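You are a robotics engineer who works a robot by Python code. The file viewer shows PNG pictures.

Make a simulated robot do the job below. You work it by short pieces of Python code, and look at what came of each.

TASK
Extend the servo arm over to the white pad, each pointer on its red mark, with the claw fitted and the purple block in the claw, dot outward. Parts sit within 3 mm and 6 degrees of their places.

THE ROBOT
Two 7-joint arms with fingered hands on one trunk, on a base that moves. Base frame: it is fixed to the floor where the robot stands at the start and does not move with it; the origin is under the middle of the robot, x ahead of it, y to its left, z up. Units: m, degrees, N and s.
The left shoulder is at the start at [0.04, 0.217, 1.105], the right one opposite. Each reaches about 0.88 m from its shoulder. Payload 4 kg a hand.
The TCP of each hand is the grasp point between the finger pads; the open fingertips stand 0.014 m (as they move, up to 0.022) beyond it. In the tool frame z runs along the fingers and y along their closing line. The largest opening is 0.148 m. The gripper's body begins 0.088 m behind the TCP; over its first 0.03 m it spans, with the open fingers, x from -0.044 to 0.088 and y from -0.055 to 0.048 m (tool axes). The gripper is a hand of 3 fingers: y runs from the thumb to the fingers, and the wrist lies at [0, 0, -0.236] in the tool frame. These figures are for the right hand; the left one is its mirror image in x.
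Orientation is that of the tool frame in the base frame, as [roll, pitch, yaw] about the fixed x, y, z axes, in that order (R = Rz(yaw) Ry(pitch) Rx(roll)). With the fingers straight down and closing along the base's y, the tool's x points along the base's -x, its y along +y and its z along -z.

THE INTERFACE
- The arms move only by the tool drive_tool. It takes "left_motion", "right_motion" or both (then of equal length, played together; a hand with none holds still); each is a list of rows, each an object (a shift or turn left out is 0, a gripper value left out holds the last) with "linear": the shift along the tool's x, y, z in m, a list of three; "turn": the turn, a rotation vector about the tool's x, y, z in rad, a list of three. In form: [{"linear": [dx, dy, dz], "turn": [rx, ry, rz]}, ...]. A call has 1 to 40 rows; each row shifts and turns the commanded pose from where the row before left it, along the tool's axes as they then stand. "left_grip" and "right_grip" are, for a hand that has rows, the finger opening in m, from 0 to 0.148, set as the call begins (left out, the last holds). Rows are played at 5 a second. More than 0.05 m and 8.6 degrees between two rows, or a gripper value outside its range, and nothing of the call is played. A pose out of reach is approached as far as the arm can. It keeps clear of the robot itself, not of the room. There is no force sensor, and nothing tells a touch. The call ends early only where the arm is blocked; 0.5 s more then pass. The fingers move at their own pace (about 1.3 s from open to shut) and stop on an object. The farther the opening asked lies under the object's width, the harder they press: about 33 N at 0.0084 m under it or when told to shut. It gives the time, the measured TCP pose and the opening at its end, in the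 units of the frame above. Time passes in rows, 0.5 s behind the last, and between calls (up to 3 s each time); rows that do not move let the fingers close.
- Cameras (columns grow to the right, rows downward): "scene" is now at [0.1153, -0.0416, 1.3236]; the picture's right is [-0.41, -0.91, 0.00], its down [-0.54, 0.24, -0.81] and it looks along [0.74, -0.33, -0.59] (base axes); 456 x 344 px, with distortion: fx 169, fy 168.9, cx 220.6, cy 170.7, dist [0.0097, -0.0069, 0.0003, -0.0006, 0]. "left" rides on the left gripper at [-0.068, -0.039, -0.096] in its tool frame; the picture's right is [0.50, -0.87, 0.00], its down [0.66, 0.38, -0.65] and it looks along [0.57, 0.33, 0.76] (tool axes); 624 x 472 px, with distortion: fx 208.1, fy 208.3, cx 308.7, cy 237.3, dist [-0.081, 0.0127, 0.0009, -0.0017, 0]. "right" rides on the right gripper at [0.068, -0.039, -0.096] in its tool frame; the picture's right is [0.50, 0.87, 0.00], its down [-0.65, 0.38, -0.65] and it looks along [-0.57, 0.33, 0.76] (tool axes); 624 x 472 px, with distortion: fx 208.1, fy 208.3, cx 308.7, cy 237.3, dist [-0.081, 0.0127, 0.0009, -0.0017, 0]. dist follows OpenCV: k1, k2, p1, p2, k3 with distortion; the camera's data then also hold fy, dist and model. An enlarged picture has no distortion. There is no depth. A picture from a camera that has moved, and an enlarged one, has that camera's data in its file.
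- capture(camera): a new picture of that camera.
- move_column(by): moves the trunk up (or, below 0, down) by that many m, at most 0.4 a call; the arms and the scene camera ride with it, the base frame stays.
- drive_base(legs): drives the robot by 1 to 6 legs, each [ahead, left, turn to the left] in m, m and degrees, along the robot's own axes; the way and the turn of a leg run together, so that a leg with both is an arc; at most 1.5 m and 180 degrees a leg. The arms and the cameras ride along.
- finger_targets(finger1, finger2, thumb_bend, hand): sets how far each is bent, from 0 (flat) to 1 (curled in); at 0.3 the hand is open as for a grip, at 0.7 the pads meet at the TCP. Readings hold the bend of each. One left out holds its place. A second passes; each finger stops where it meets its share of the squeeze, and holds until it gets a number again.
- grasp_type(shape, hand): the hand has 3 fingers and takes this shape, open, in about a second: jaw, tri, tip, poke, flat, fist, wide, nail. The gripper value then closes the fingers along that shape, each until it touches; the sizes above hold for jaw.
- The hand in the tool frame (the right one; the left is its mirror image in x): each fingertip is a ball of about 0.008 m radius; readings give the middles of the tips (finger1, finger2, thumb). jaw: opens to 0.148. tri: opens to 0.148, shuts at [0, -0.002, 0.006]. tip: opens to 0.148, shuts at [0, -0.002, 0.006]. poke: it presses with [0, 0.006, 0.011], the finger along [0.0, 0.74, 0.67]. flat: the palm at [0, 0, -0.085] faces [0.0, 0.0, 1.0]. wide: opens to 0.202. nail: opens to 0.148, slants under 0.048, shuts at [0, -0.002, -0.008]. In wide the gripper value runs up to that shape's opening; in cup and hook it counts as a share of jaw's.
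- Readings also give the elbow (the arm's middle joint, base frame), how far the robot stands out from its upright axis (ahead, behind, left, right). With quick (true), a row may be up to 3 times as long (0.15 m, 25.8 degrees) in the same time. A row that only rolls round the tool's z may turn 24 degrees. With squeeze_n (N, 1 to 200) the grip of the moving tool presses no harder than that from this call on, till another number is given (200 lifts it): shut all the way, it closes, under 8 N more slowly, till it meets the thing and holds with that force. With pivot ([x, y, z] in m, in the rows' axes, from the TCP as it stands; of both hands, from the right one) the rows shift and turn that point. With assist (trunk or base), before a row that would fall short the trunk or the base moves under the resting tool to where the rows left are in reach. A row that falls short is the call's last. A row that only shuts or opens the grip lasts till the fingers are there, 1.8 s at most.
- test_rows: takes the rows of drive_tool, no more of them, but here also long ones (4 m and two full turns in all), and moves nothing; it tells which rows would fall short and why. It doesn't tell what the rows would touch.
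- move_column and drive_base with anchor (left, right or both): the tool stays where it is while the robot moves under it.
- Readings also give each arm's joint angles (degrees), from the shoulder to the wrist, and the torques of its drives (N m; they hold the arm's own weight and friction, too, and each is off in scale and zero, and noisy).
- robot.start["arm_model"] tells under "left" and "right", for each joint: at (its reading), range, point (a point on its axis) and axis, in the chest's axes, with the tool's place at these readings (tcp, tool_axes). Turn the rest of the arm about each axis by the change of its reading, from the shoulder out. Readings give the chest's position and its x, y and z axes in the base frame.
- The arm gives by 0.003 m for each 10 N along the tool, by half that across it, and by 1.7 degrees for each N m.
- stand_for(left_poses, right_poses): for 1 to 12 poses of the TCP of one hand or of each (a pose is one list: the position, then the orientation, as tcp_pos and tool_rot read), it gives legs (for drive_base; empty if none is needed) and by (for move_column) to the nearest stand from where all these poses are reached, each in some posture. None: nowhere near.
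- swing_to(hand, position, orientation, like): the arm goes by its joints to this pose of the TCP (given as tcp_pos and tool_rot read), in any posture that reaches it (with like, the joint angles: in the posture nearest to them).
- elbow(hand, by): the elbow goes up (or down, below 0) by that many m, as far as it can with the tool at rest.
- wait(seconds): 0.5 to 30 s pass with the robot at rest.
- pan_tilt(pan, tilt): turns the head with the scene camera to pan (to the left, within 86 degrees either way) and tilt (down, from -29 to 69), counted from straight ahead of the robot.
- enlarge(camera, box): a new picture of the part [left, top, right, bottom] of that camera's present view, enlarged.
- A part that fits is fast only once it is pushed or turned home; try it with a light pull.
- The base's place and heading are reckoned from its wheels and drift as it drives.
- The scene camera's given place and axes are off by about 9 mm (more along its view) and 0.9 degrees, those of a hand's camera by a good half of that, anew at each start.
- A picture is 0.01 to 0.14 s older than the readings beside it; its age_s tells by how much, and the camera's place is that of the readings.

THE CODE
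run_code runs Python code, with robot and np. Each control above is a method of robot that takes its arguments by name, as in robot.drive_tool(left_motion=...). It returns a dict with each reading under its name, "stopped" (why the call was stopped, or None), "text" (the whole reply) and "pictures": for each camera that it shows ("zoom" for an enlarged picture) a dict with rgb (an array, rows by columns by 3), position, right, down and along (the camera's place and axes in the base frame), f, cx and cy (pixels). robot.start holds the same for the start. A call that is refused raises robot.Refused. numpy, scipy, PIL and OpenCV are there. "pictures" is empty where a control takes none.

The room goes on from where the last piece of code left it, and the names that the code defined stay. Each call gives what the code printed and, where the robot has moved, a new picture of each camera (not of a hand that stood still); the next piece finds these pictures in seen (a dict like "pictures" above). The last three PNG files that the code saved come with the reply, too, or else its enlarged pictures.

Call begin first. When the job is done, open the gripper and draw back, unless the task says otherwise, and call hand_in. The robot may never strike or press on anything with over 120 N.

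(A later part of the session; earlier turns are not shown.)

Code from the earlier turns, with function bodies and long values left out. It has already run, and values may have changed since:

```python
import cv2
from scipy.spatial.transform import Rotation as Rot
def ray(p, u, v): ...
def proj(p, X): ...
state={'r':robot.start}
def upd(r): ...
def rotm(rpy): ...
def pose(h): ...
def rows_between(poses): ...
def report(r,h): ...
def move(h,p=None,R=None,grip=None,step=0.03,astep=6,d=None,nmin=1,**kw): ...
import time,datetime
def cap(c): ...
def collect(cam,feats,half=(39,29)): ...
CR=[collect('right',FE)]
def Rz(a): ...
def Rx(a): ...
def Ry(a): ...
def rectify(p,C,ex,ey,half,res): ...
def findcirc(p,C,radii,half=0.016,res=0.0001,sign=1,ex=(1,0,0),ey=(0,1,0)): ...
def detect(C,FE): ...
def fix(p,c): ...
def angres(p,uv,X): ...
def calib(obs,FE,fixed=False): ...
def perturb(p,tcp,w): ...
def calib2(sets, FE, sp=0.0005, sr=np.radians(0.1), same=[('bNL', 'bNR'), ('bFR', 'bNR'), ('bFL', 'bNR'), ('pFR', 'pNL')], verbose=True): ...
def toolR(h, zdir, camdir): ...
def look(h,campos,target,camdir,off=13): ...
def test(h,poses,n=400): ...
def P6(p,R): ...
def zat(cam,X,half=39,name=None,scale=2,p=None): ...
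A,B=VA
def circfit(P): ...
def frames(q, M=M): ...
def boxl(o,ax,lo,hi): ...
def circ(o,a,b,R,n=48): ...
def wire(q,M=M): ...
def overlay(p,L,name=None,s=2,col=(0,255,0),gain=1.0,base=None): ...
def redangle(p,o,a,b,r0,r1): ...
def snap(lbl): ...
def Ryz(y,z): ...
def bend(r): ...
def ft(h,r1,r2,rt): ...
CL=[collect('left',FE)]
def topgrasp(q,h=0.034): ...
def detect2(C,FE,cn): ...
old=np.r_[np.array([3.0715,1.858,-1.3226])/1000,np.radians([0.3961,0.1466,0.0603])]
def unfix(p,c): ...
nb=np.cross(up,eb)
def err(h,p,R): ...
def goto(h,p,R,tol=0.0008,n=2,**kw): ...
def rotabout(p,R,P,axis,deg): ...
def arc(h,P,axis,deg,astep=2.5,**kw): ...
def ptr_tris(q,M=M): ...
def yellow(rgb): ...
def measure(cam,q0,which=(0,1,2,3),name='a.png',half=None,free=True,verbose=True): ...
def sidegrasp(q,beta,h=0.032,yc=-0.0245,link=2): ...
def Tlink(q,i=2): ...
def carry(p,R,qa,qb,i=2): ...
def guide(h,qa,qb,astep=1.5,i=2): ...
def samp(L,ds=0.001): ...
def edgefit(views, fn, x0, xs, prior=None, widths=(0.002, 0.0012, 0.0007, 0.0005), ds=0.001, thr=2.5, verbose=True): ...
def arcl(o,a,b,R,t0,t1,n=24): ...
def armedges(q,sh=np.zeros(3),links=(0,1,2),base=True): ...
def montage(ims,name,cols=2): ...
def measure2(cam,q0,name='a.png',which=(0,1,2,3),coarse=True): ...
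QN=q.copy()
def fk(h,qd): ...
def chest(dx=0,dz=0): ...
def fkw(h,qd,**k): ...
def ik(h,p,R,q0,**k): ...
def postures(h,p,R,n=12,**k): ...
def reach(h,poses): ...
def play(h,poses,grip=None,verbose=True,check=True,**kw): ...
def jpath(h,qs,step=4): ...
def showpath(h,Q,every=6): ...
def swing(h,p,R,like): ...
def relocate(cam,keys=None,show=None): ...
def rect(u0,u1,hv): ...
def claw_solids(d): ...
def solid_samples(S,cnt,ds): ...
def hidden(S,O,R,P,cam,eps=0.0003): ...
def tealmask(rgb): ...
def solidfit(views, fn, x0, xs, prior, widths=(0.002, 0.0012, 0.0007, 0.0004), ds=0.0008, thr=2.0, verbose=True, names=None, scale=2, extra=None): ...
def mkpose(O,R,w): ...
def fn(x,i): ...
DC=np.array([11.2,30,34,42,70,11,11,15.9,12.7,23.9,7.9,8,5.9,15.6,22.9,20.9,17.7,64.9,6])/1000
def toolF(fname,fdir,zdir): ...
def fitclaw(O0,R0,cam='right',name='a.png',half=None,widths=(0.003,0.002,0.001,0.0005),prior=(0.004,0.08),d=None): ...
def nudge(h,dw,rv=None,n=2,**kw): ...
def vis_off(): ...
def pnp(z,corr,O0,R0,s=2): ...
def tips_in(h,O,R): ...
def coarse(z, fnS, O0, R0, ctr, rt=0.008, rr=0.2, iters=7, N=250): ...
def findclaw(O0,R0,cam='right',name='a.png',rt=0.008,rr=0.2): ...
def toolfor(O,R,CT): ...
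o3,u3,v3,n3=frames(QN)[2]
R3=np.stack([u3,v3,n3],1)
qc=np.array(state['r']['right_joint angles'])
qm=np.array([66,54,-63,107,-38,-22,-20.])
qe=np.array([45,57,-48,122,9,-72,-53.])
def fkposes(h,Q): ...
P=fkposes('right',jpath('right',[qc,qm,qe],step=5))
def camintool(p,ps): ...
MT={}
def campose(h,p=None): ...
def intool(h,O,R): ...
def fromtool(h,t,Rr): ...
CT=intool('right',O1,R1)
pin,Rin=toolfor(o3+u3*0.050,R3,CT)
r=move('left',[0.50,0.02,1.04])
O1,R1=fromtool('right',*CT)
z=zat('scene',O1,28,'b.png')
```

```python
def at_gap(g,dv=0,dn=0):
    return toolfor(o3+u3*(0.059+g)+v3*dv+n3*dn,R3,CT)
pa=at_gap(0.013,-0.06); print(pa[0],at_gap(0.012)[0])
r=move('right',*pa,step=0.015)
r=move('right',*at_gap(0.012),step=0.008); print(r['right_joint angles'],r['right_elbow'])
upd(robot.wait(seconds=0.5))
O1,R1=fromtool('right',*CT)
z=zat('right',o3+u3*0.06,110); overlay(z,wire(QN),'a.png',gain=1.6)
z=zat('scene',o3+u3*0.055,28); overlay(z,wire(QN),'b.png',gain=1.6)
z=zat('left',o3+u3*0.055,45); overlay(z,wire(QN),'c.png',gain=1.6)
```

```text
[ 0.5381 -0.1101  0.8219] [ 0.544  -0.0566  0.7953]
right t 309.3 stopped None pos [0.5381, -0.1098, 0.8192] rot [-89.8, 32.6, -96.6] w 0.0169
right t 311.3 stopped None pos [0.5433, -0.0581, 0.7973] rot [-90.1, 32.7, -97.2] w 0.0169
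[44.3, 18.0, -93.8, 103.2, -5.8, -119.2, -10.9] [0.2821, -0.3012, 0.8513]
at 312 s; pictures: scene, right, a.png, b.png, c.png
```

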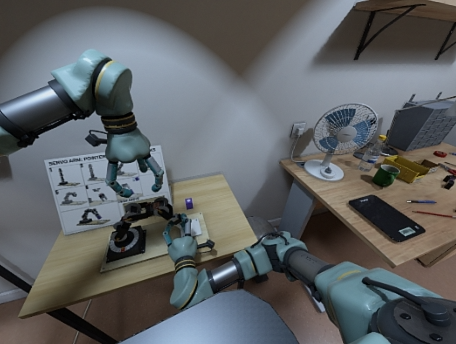

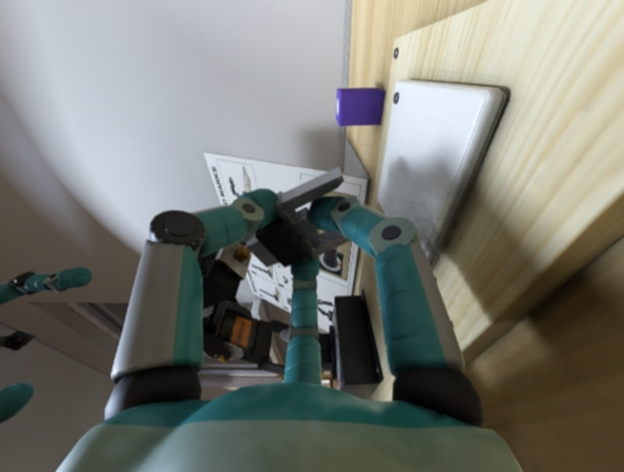

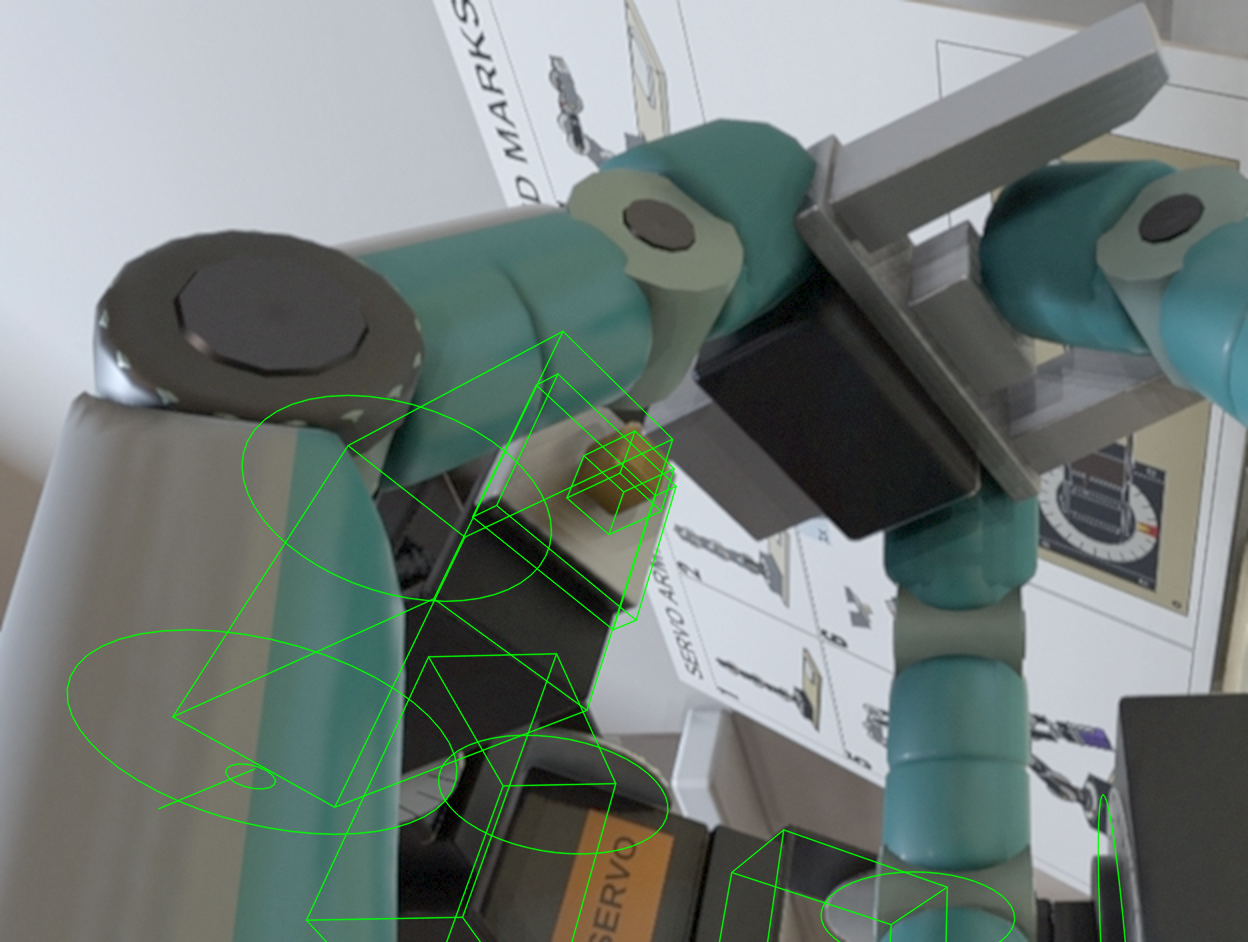

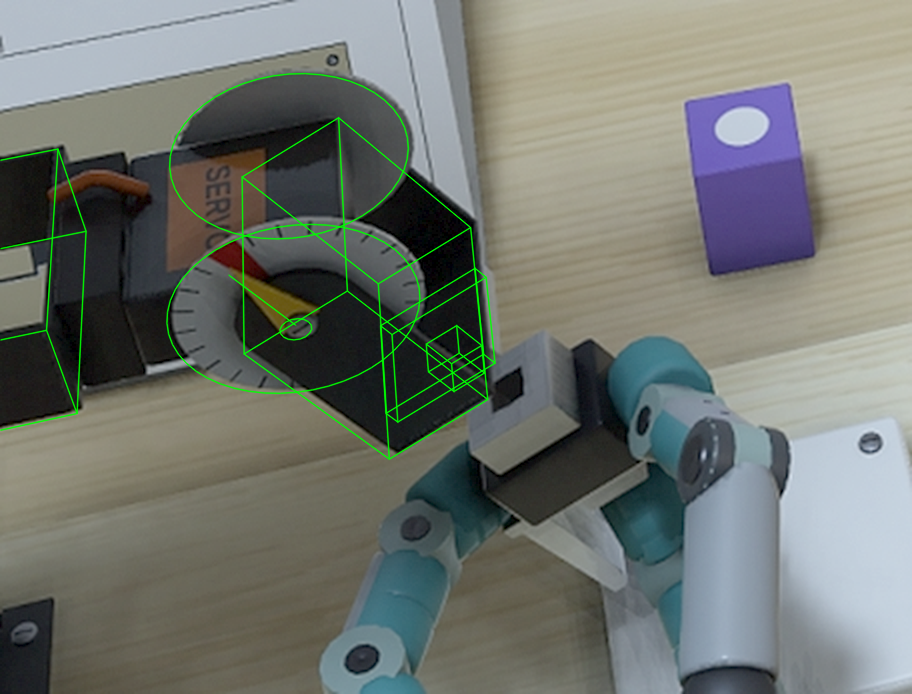

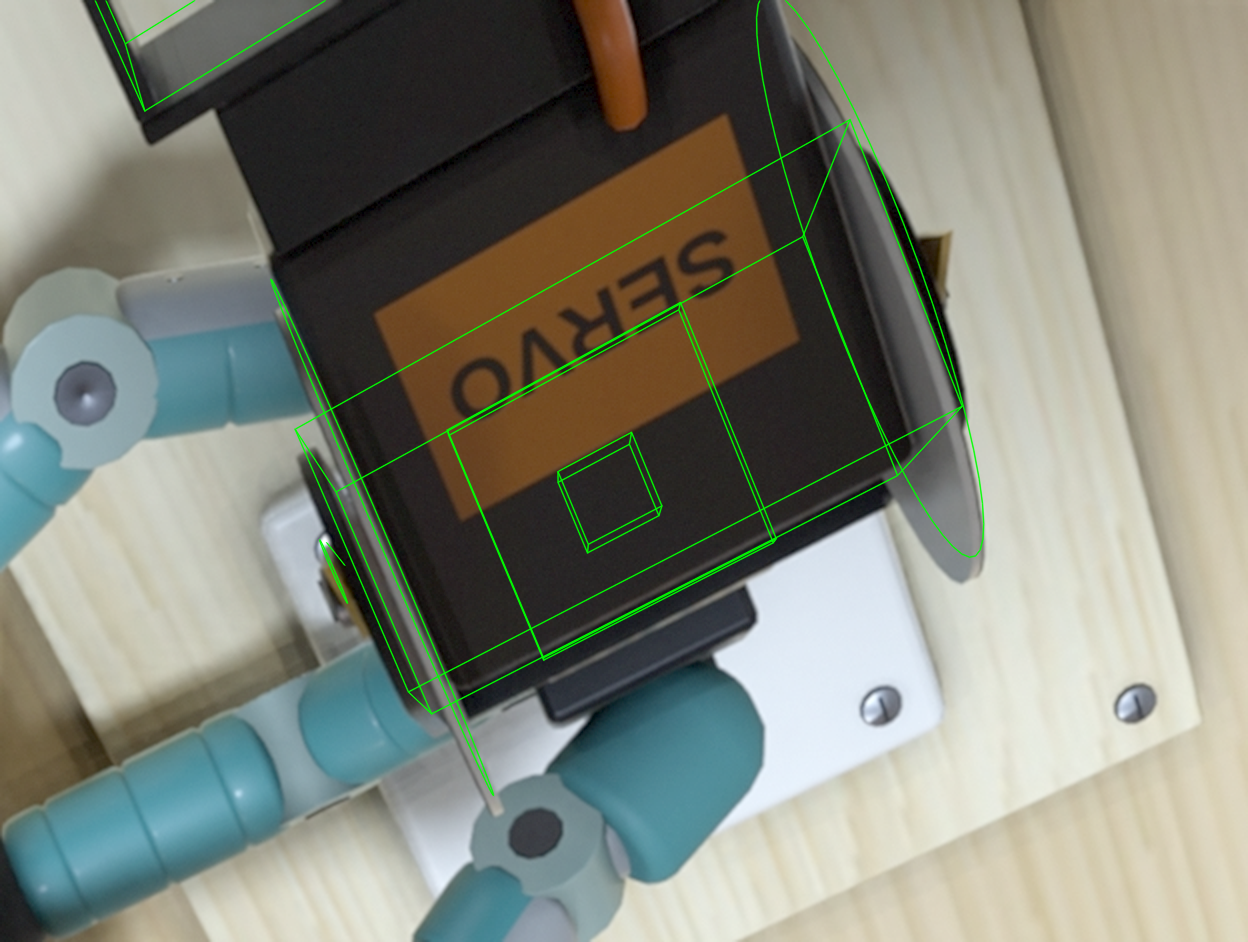

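```python
def ngon(R,n=32,u0=0):
    t=np.arange(n)*2*np.pi/n; return np.c_[u0+R*np.cos(t),R*np.sin(t)]
def link3_solids(d,O,R,use=True,dials=True):
    top,hd,hw,th,pl,ph,pg_,pw,dr,dn=d
    t=np.radians(np.linspace(90,270,9)); side=np.vstack([[[top,-hd],[top,hd]],np.c_[hd*np.cos(t),hd*np.sin(t)]])
    out=[([(rect(top-th,top,hd),hw-0.00005),(rect(top,pl,ph),ph),(rect(pl,pg_,pw),pw)],O,R,use)]
    for s in(-1,1):
        out.append(([(side,th/2)],O+R[:,2]*s*(hw-th/2),R,use))
        if dials: out.append(([(ngon(dr),0.0004)],O+R[:,2]*s*(dn-0.0004),R,use))
    out.append(([(rect(-0.0105,0.0105,0.0105),0.020)],O,R,False))
    return out
D3=np.array([46,12.4,25,1.5,50,12.5,59,4,24,21.8])/1000
Va=[fix(unfix(v,old),'right') for v in (A[2],B[2])]
Oa,Ra=Tlink([55,0,0,0])
def fn(x,i):
    O,R=mkpose(Oa,Ra,x[:6]); return link3_solids(x[6:16],O+(x[16:19] if i==1 else 0),R)
x=solidfit(Va,fn,np.r_[np.zeros(6),D3,np.zeros(3)],np.r_[[.001]*3,[.01]*3,[.001]*13],np.r_[[.002]*3,[.02]*3,[.0006]*10,[.0004]*3],names=['a.png','b.png'],widths=(0.001,0.0006,0.0004))
print(np.round(x[:3]*1000,2),np.degrees(x[3:6]),np.round(x[6:]*1000,2))
```

```text
edges 2018 med abs mm 0.084
[0.45 0.28 0.28] [ 0.1444 -0.3914  0.1481] [45.71 12.47 24.93  1.5  49.99 11.99 58.89  3.7  24.08 22.04 -0.08 -0.25  0.07]
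at 312 s; pictures: a.png, b.png
```

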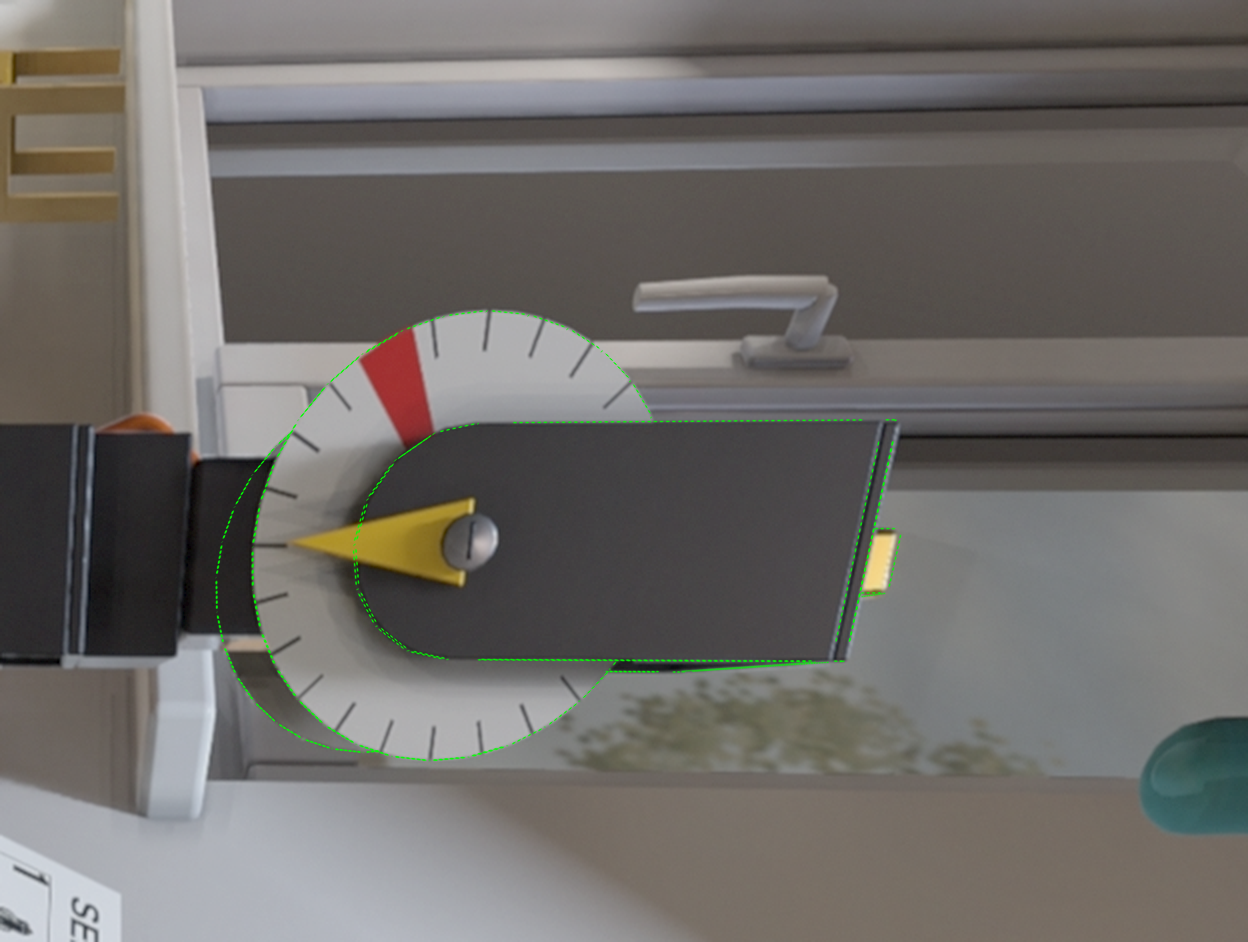

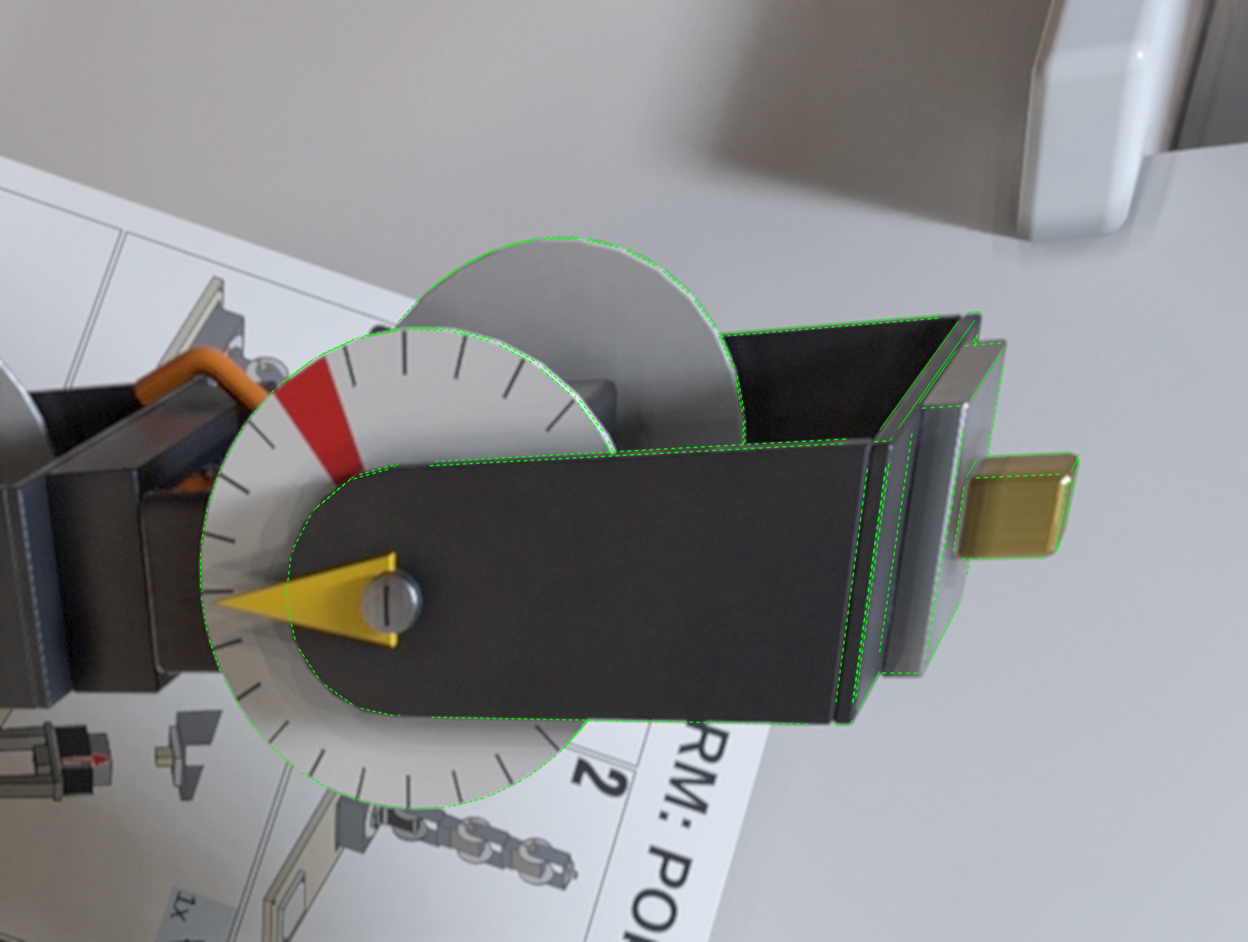

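```python
D3=np.array([45.8,12.45,24.95,1.5,50,12,58.9,3.75,24.05,22.0])/1000
_teal=tealmask
MASKS={}
def tealmask(rgb):
    m=_teal(rgb)
    return m|MASKS[id(rgb)] if id(rgb) in MASKS else m
def addmask(z,p,polys):
    m=np.zeros(z['rgb'].shape[:2],np.uint8); pf=fix(p,'right')
    for poly in polys:
        X=np.array([sum(a*b for a,b in zip(ray(pf,u,v),(1,0.1))) for u,v in poly])
        cv2.fillPoly(m,[np.round(proj(z,X)).astype(np.int32)],1)
    MASKS[id(z['rgb'])]=m>0; z['_keep']=m
FM=[[(110,380),(150,210),(200,208),(240,196),(265,200),(266,222),(252,240),(204,260),(203,380)],[(330,196),(362,196),(415,222),(465,370),(395,380),(370,250),(335,222)],[(290,268),(320,268),(324,390),(284,390)]]
KEEP=[]
def relfit(OL,RL,OCl,RCl,names=('a.png','b.png'),widths=(0.002,0.0012,0.0007,0.0004),cams=('right','scene'),pc=(0.0012,0.02),pl=(0.002,0.02),extraS=None,fm=None):
    X=OL+RL[:,0]*0.06; V=[]
    for c in cams:
        p=cap(c)
        if c=='right':
            z=zat(c,X+RL[:,0]*0.022,85,p=p); addmask(z,p,FM if fm is None else fm)
        else: z=zat(c,X-RL[:,0]*0.012,max(28,p['f']*0.06/((X-p['position'])@p['along'])),p=p)
        V.append(z); KEEP.append(z)
    CL_=OL+RL[:,0]*0.05; CC=OCl+RCl[:,0]*0.02
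    def poses(x):
        a,Ra=mkpose(CL_,RL,x[:6]); b,Rb=mkpose(CC,RCl,x[6:12]); return a-Ra[:,0]*0.05,Ra,b-Rb[:,0]*0.02,Rb
    def fn(x,i):
        a,Ra,b,Rb=poses(x); sh=0 if i==0 else x[9+3*i:12+3*i]
        return link3_solids(D3,a+sh,Ra)+[(claw_solids(DC),b+sh,Rb,True)]
    nv=len(V)-1
    x=solidfit(V,fn,np.zeros(12+3*nv),np.r_[[.001]*3,[.01]*3,[.001]*3,[.01]*3,[.001]*3*nv],np.r_[[pl[0]]*3,[pl[1]]*3,[pc[0]]*3,[pc[1]]*3,[.002]*3*nv],widths=widths,names=list(names),ds=0.001)
    a,Ra,b,Rb=poses(x); rel=Ra.T@(b-a)-[0.059,0,0]
    print('socket from peg tip (gap,v,n) mm',np.round(rel*1000,2),'rot deg (u,v,n)',np.round(np.degrees(Rot.from_matrix(Ra.T@Rb).as_rotvec()),2),'| link moved',np.round(x[:3]*1000,1),np.round(np.degrees(x[3:6]),1),'claw',np.round(x[6:9]*1000,1),np.round(np.degrees(x[9:12]),1),'view',np.round(x[12:]*1000,1))
    return a,Ra,b,Rb
OL,RL=Tlink(QN); OL=OL+[-0.001,-0.0018,0]
t0=time.time()
OL,RL,O1,R1=relfit(OL,RL,*fromtool('right',*CT)); print(time.time()-t0)
```

```text
edges 1940 med abs mm 0.145
socket from peg tip (gap,v,n) mm [11.64  0.89  0.29] rot deg (u,v,n) [ 0.39 -0.87  0.59] | link moved [ 1.2  0.4 -0.2] [-1.   0.8 -0.1] claw [ 0.2  0.4 -0.1] [-0.3 -0.2  0.3] view [-1.4 -0.5  1.8]
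21.5766658782959
at 312 s; pictures: a.png, b.png
```

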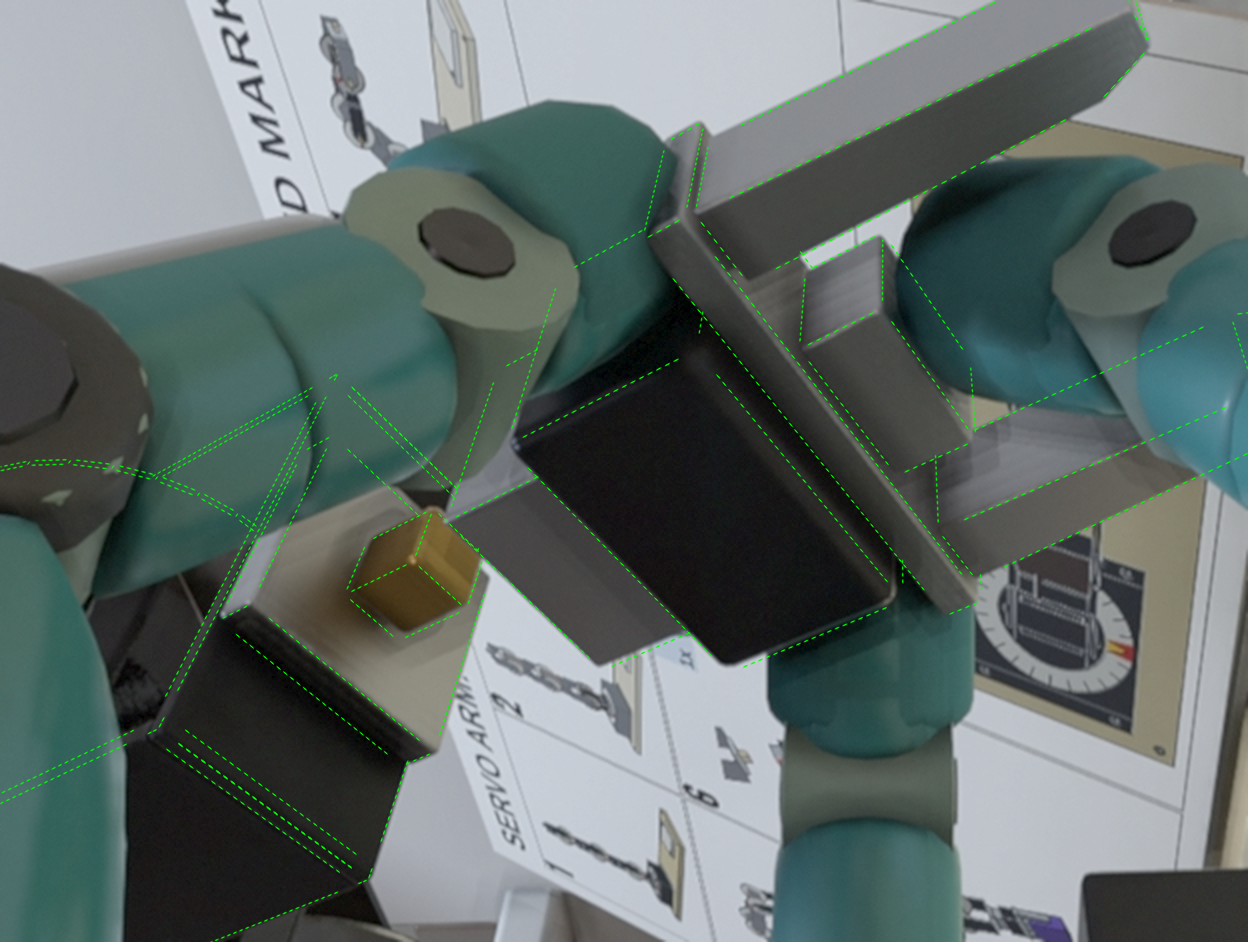

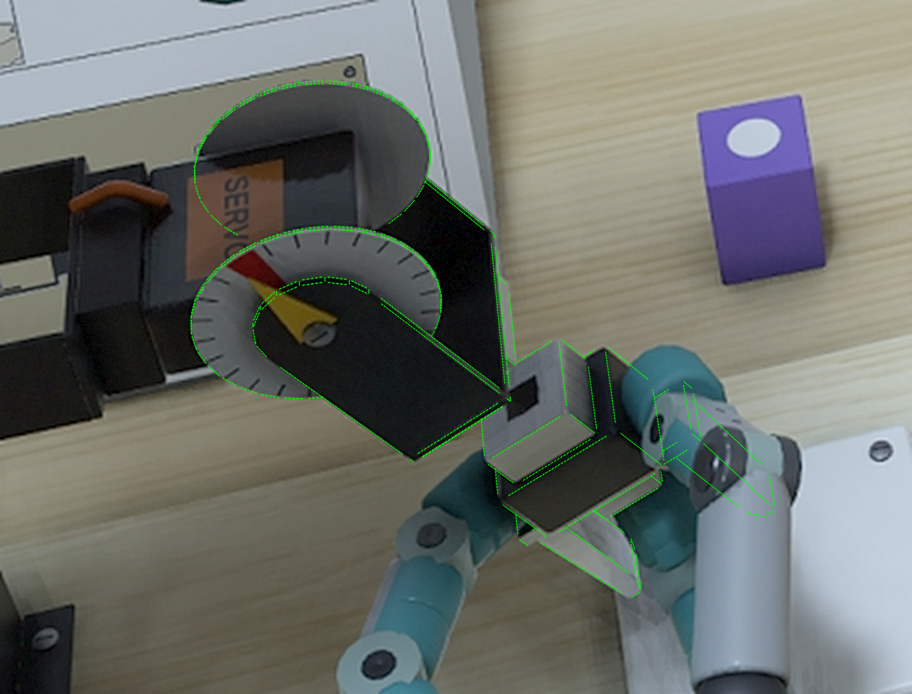

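```python
upd(robot.grasp_type(shape='poke',hand='left')); upd(robot.wait(seconds=1)); print(state['r']['left_fingertips'])
o2,u2,v2,n2=frames(QN)[1]
Rb=Ryz(u2,v2); tipL=np.array([0,0.0,0.0064])
def backstop(h): return OL-u2*0.002-v2*(0.010+0.008+h)-Rb@tipL
r=move('left',backstop(0.10),Rb); print(r['left_joint angles'])
goto('left',backstop(0.012),Rb,step=0.015)
z=zat('scene',OL-v2*0.02,32); p,R=pose('left'); tp=p+R@np.array(state['r']['left_fingertips'][2])
overlay(z,[circ(tp,z['right'],z['down'],0.008)]+boxl(OL,(u2,v2,n2),(-0.03,-0.01,-0.02),(0.01,0.01,0.02)),'a.png',gain=1.4)
z=zat('left',OL-v2*0.015,70); overlay(z,[circ(tp,z['right'],z['down'],0.008)]+boxl(OL,(u2,v2,n2),(-0.03,-0.01,-0.02),(0.01,0.01,0.02)),'b.png',gain=1.4)
```

```text
[[-0.0163, 0.009, -0.0334], [0.0161, 0.0101, -0.0325], [-0.0002, -0.0002, 0.006]]
left t 317.8 stopped None pos [0.5565, -0.0068, 1.0138] rot [-179.7, 0.1, -6.4] w 0.0
[99.4, 3.6, -76.9, 63.0, -139.0, 135.7, 93.2]
left t 320.6 stopped None err [-1.4 -0.3 -1.9] [ 0.  -0.2 -0.1]
at 321 s; pictures: scene, left, a.png, b.png
```

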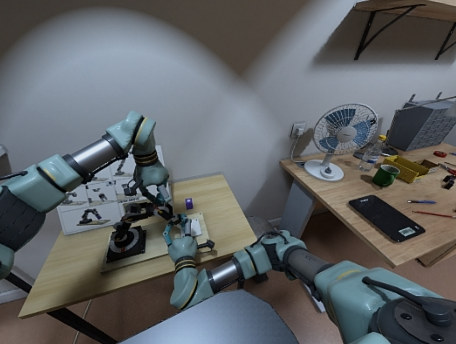

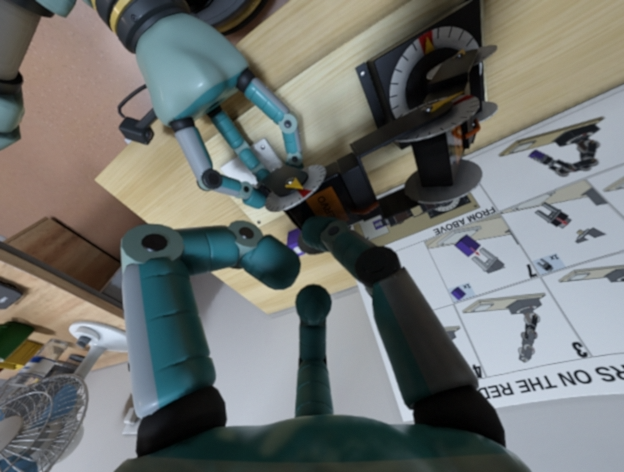

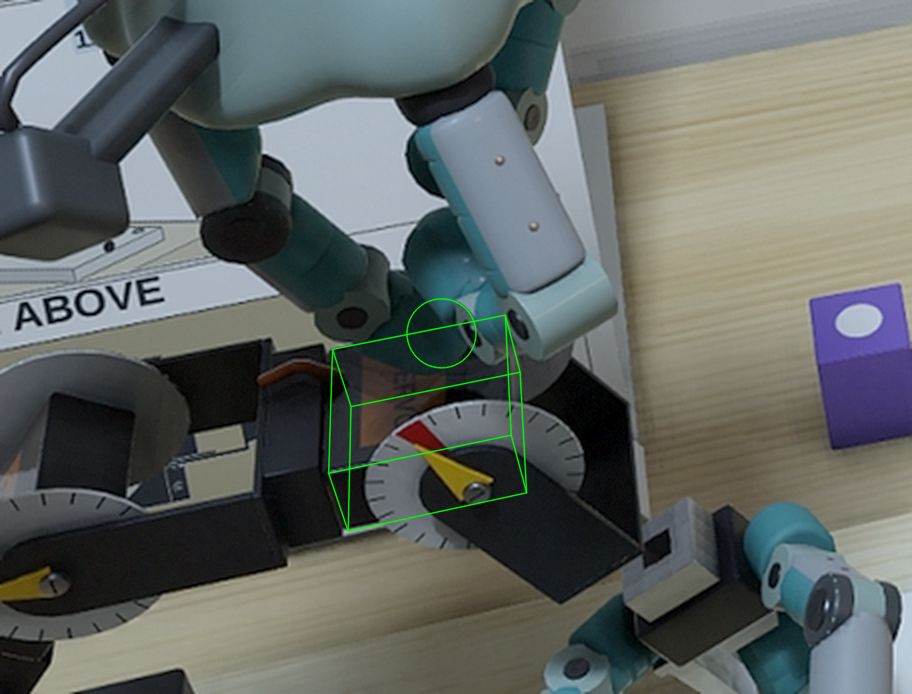

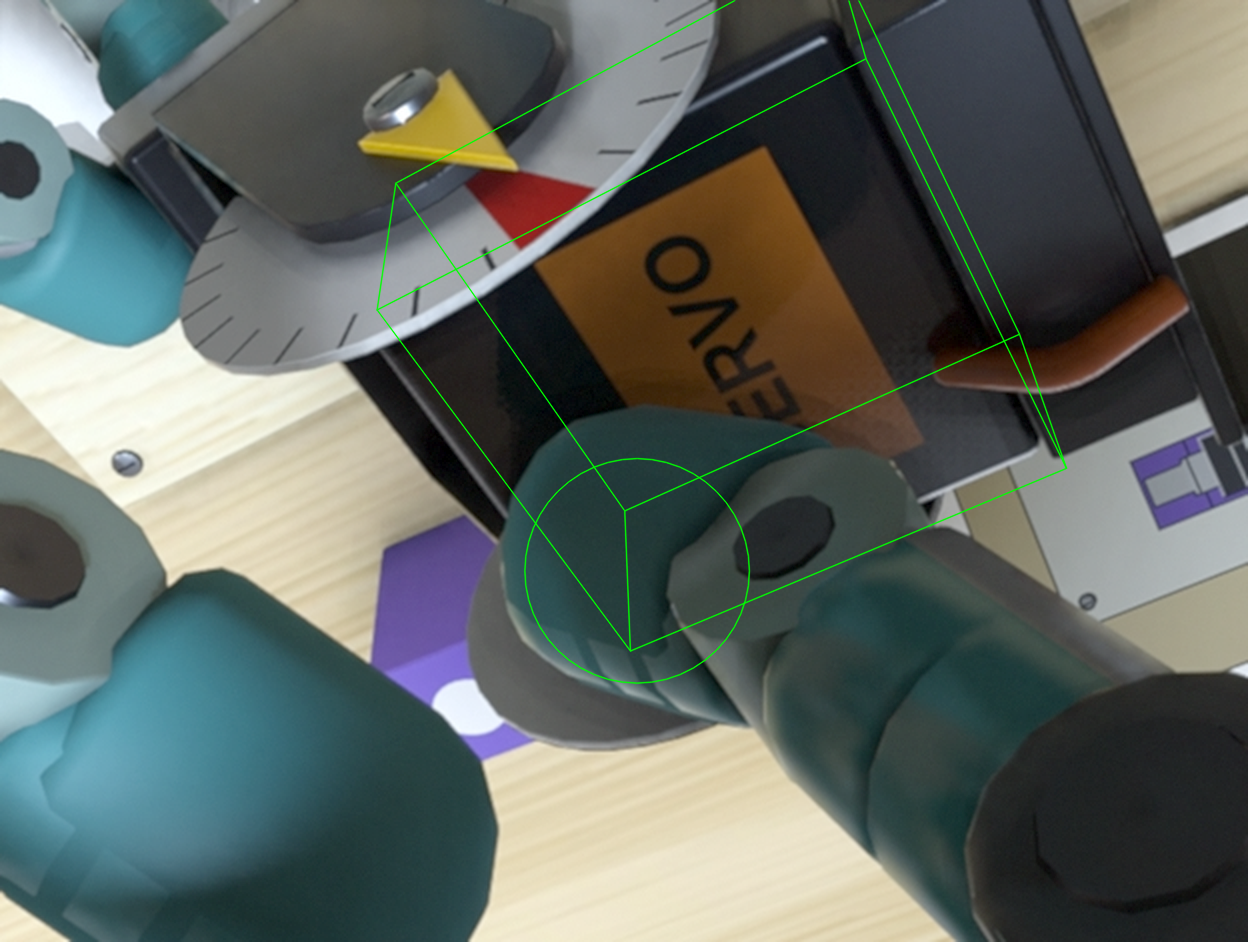

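```python
def qscene(q0): return measure2('scene',q0,name=None,coarse=False)
q,sh=qscene(QN)
for dz in (0.005,0.002,0.0015):
    nudge('left',v2*dz); print(np.round((pose('left')[0]-backstop(0))*1000,1),state['r']['left_fingertips'][2]); q,sh=qscene(q)
z=zat('left',OL-v2*0.015,70,'b.png')
z=zat('scene',OL-v2*0.02,32,'a.png')
```

```text
edges 669 of 848 med abs mm 0.15
scene q [-0.6 38.4 51.1 63. ] shift [-1.3 -2.5  1.2] [0, 1, 2, 3]
[-2.1 -0.5  6.1] [-0.0002, -0.0002, 0.006]
edges 651 of 848 med abs mm 0.124
scene q [-0.4 38.5 51.1 60.6] shift [-0.9 -2.2  0.8] [0, 1, 2, 3]
[-1.7  1.1  3. ] [-0.0002, -0.0002, 0.006]
edges 643 of 848 med abs mm 0.133
scene q [-0.3 38.5 51.1 60.5] shift [-0.7 -2.2  0.7] [0, 1, 2, 3]
[-1.3  1.1  2.7] [-0.0002, -0.0002, 0.006]
edges 655 of 848 med abs mm 0.134
scene q [-0.4 38.5 51.1 60.6] shift [-1.  -2.3  1. ] [0, 1, 2, 3]
at 323 s; pictures: scene, left, b.png, a.png
```

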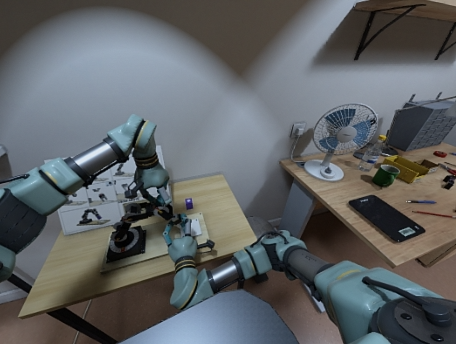

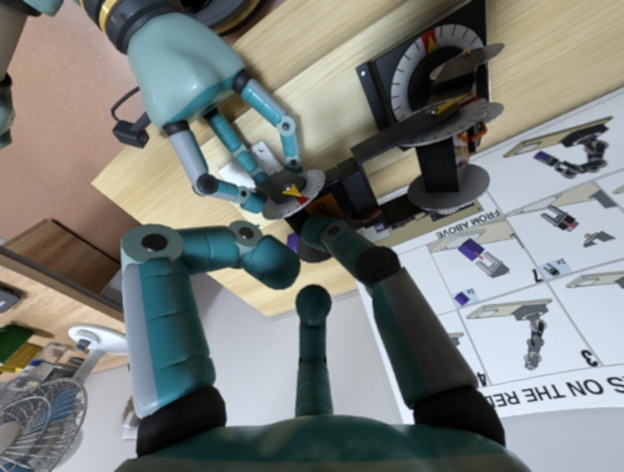

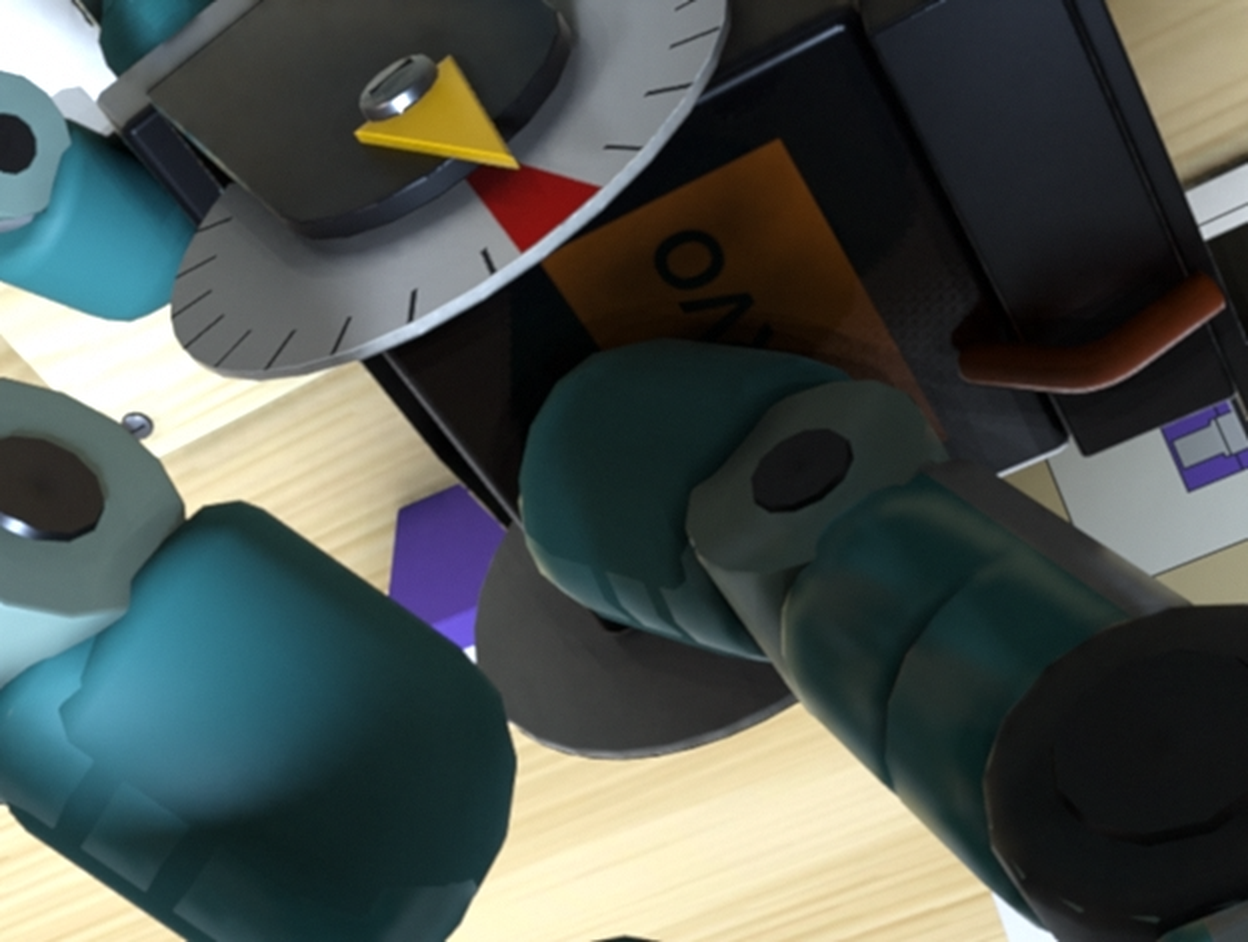

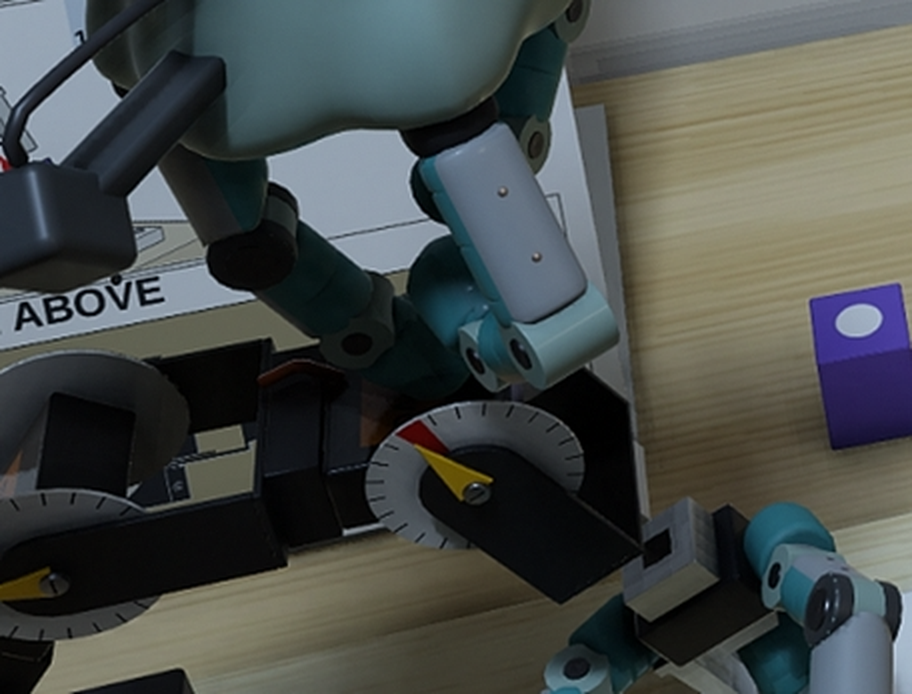

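```python
nudge('left',v2*0.002+nb*0.001); print(np.round((pose('left')[0]-backstop(0))*1000,1)); q,sh=qscene(QN)
def clawmove(OL,RL,O1,R1,gap,n=4,rot=True):
    # move the held claw so that its socket stands at this gap on the peg's line
    p,R=campose('right'); Q=RL@R1.T if rot else np.eye(3); tgt=OL+RL[:,0]*(0.059+gap)
    dp=tgt+Q@(p-O1)-p; rv=np.degrees(Rot.from_matrix(Q).as_rotvec())
    r=nudge('right',dp,rv,n=n); print('cmd',np.round(RL.T@dp*1000,1),np.round(rv,1),r['stopped']); return r
OL,RL,O1,R1=relfit(OL,RL,*fromtool('right',*CT),names=(None,None))
clawmove(OL,RL,O1,R1,0.0035)
OL,RL,O1,R1=relfit(OL,RL,*fromtool('right',*CT))
```

```text
[-1.   0.7  1.1]
edges 683 of 848 med abs mm 0.139
scene q [-0.7 38.4 51.1 63. ] shift [-1.2 -2.4  1.2] [0, 1, 2, 3]
edges 1799 med abs mm 0.132
socket from peg tip (gap,v,n) mm [11.38  0.4   0.31] rot deg (u,v,n) [ 0.47 -1.02  0.66] | link moved [-0.3 -0.2 -0.2] [ 0.1  0.1 -0.2] claw [-0.1  0.1 -0.1] [-0.2 -0.3  0. ] view [-0.3 -0.3  1.2]
cmd [-8.  -0.9 -1. ] [-0.5  1.2 -0.1] None
edges 1715 med abs mm 0.129
socket from peg tip (gap,v,n) mm [3.45 0.68 1.71] rot deg (u,v,n) [0.04 0.24 0.55] | link moved [-0.9 -0.1  0.8] [-0.  -0.1  0.1] claw [-0.1  0.  -0. ] [-0.1 -0.4 -0.1] view [-0.1 -0.2  1. ]
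at 324 s; pictures: scene, right, a.png, b.png
```

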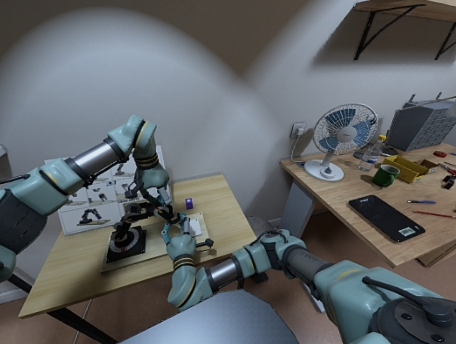

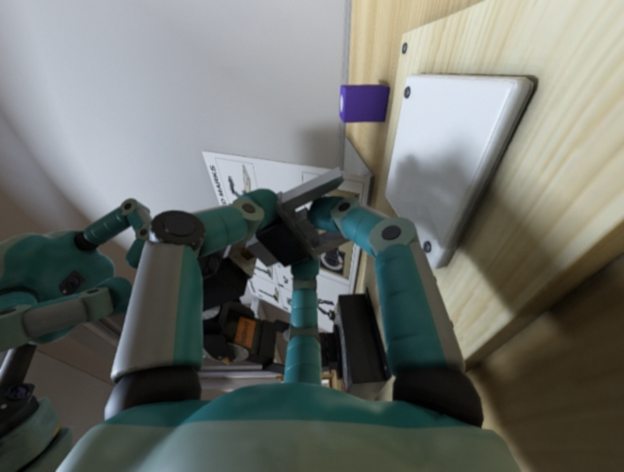

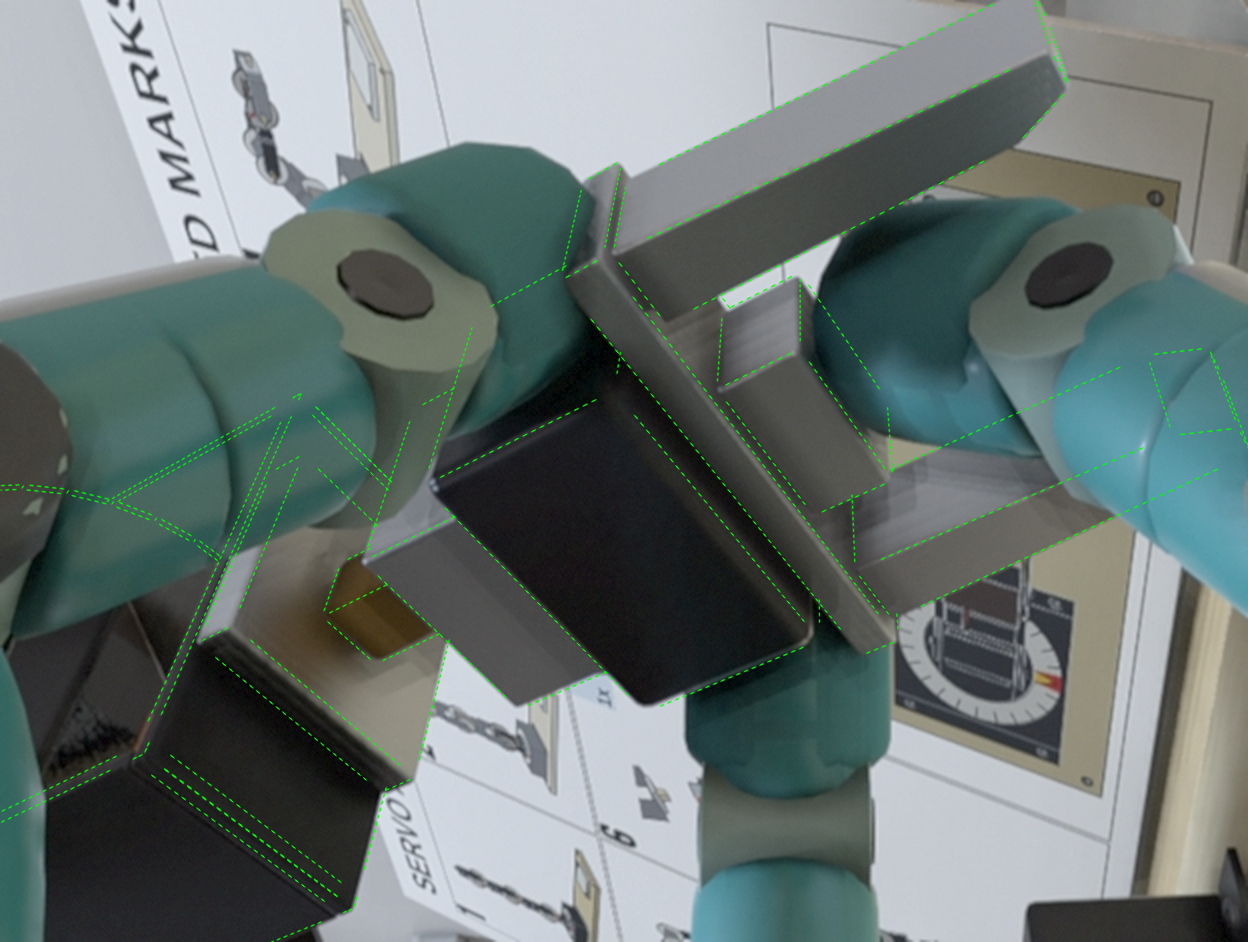

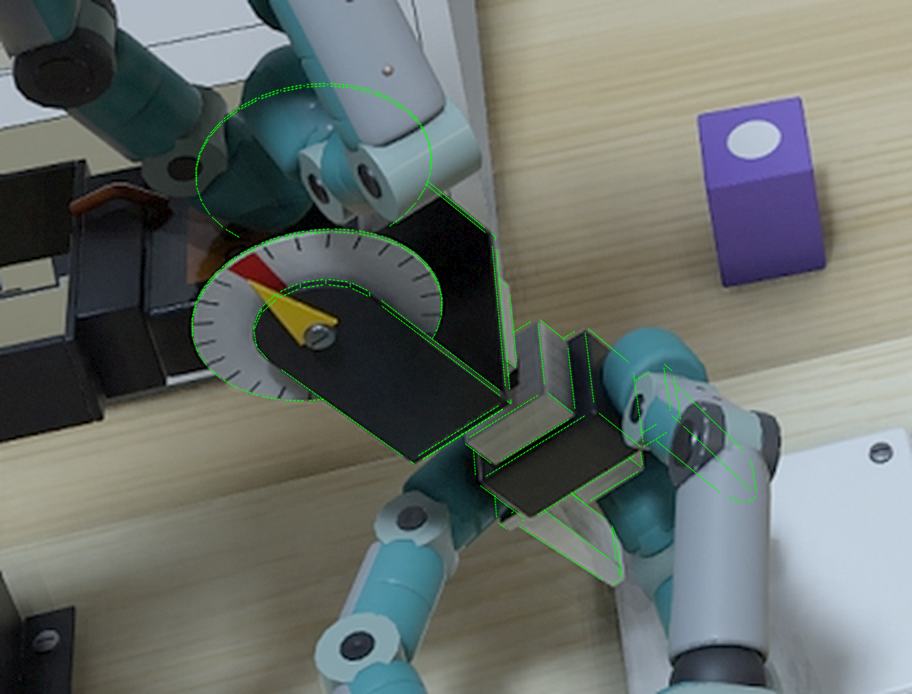

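```python
def rel(OL,RL,O1): return RL.T@(O1-OL)-[0.059,0,0]
for it in range(3):
    e=rel(OL,RL,O1)
    if np.hypot(e[1],e[2])<0.0004: break
    d=np.array([min(0,(0.002-e[0])*0.6),-0.7*e[1],-0.7*e[2]]); print('cmd',np.round(d*1000,2))
    nudge('right',RL@d)
    OL,RL,O1,R1=relfit(OL,RL,*fromtool('right',*CT))
```

```text
cmd [-0.87 -0.48 -1.2 ]
edges 1724 med abs mm 0.13
socket from peg tip (gap,v,n) mm [ 2.88 -0.34  2.18] rot deg (u,v,n) [-0.24  0.22  0.39] | link moved [-0.9  0.5  0.1] [ 0.2  0.  -0. ] claw [-0.   0.1 -0.1] [-0.2 -0.2  0.1] view [ 0.6 -0.5  1.1]
cmd [-0.53  0.24 -1.53]
edges 1733 med abs mm 0.124
socket from peg tip (gap,v,n) mm [ 3.    0.37 -0.39] rot deg (u,v,n) [-0.11  0.16  0.42] | link moved [0.3 0.6 0.3] [-0.   0.1 -0. ] claw [-0.2  0.  -0.1] [-0.1 -0.2 -0. ] view [ 0.7 -1.1  0.2]
cmd [-0.6  -0.26  0.27]
edges 1697 med abs mm 0.155
socket from peg tip (gap,v,n) mm [ 1.92 -0.81  0.42] rot deg (u,v,n) [-0.06 -0.7   0.15] | link moved [ 0.4 -2.6 -0.7] [ 0.2  1.  -0.2] claw [ 0.2  0.3 -0.1] [-0.3 -0.   0.2] view [-0.3  1.4  0.4]
at 327 s; pictures: scene, a.png, b.png
```

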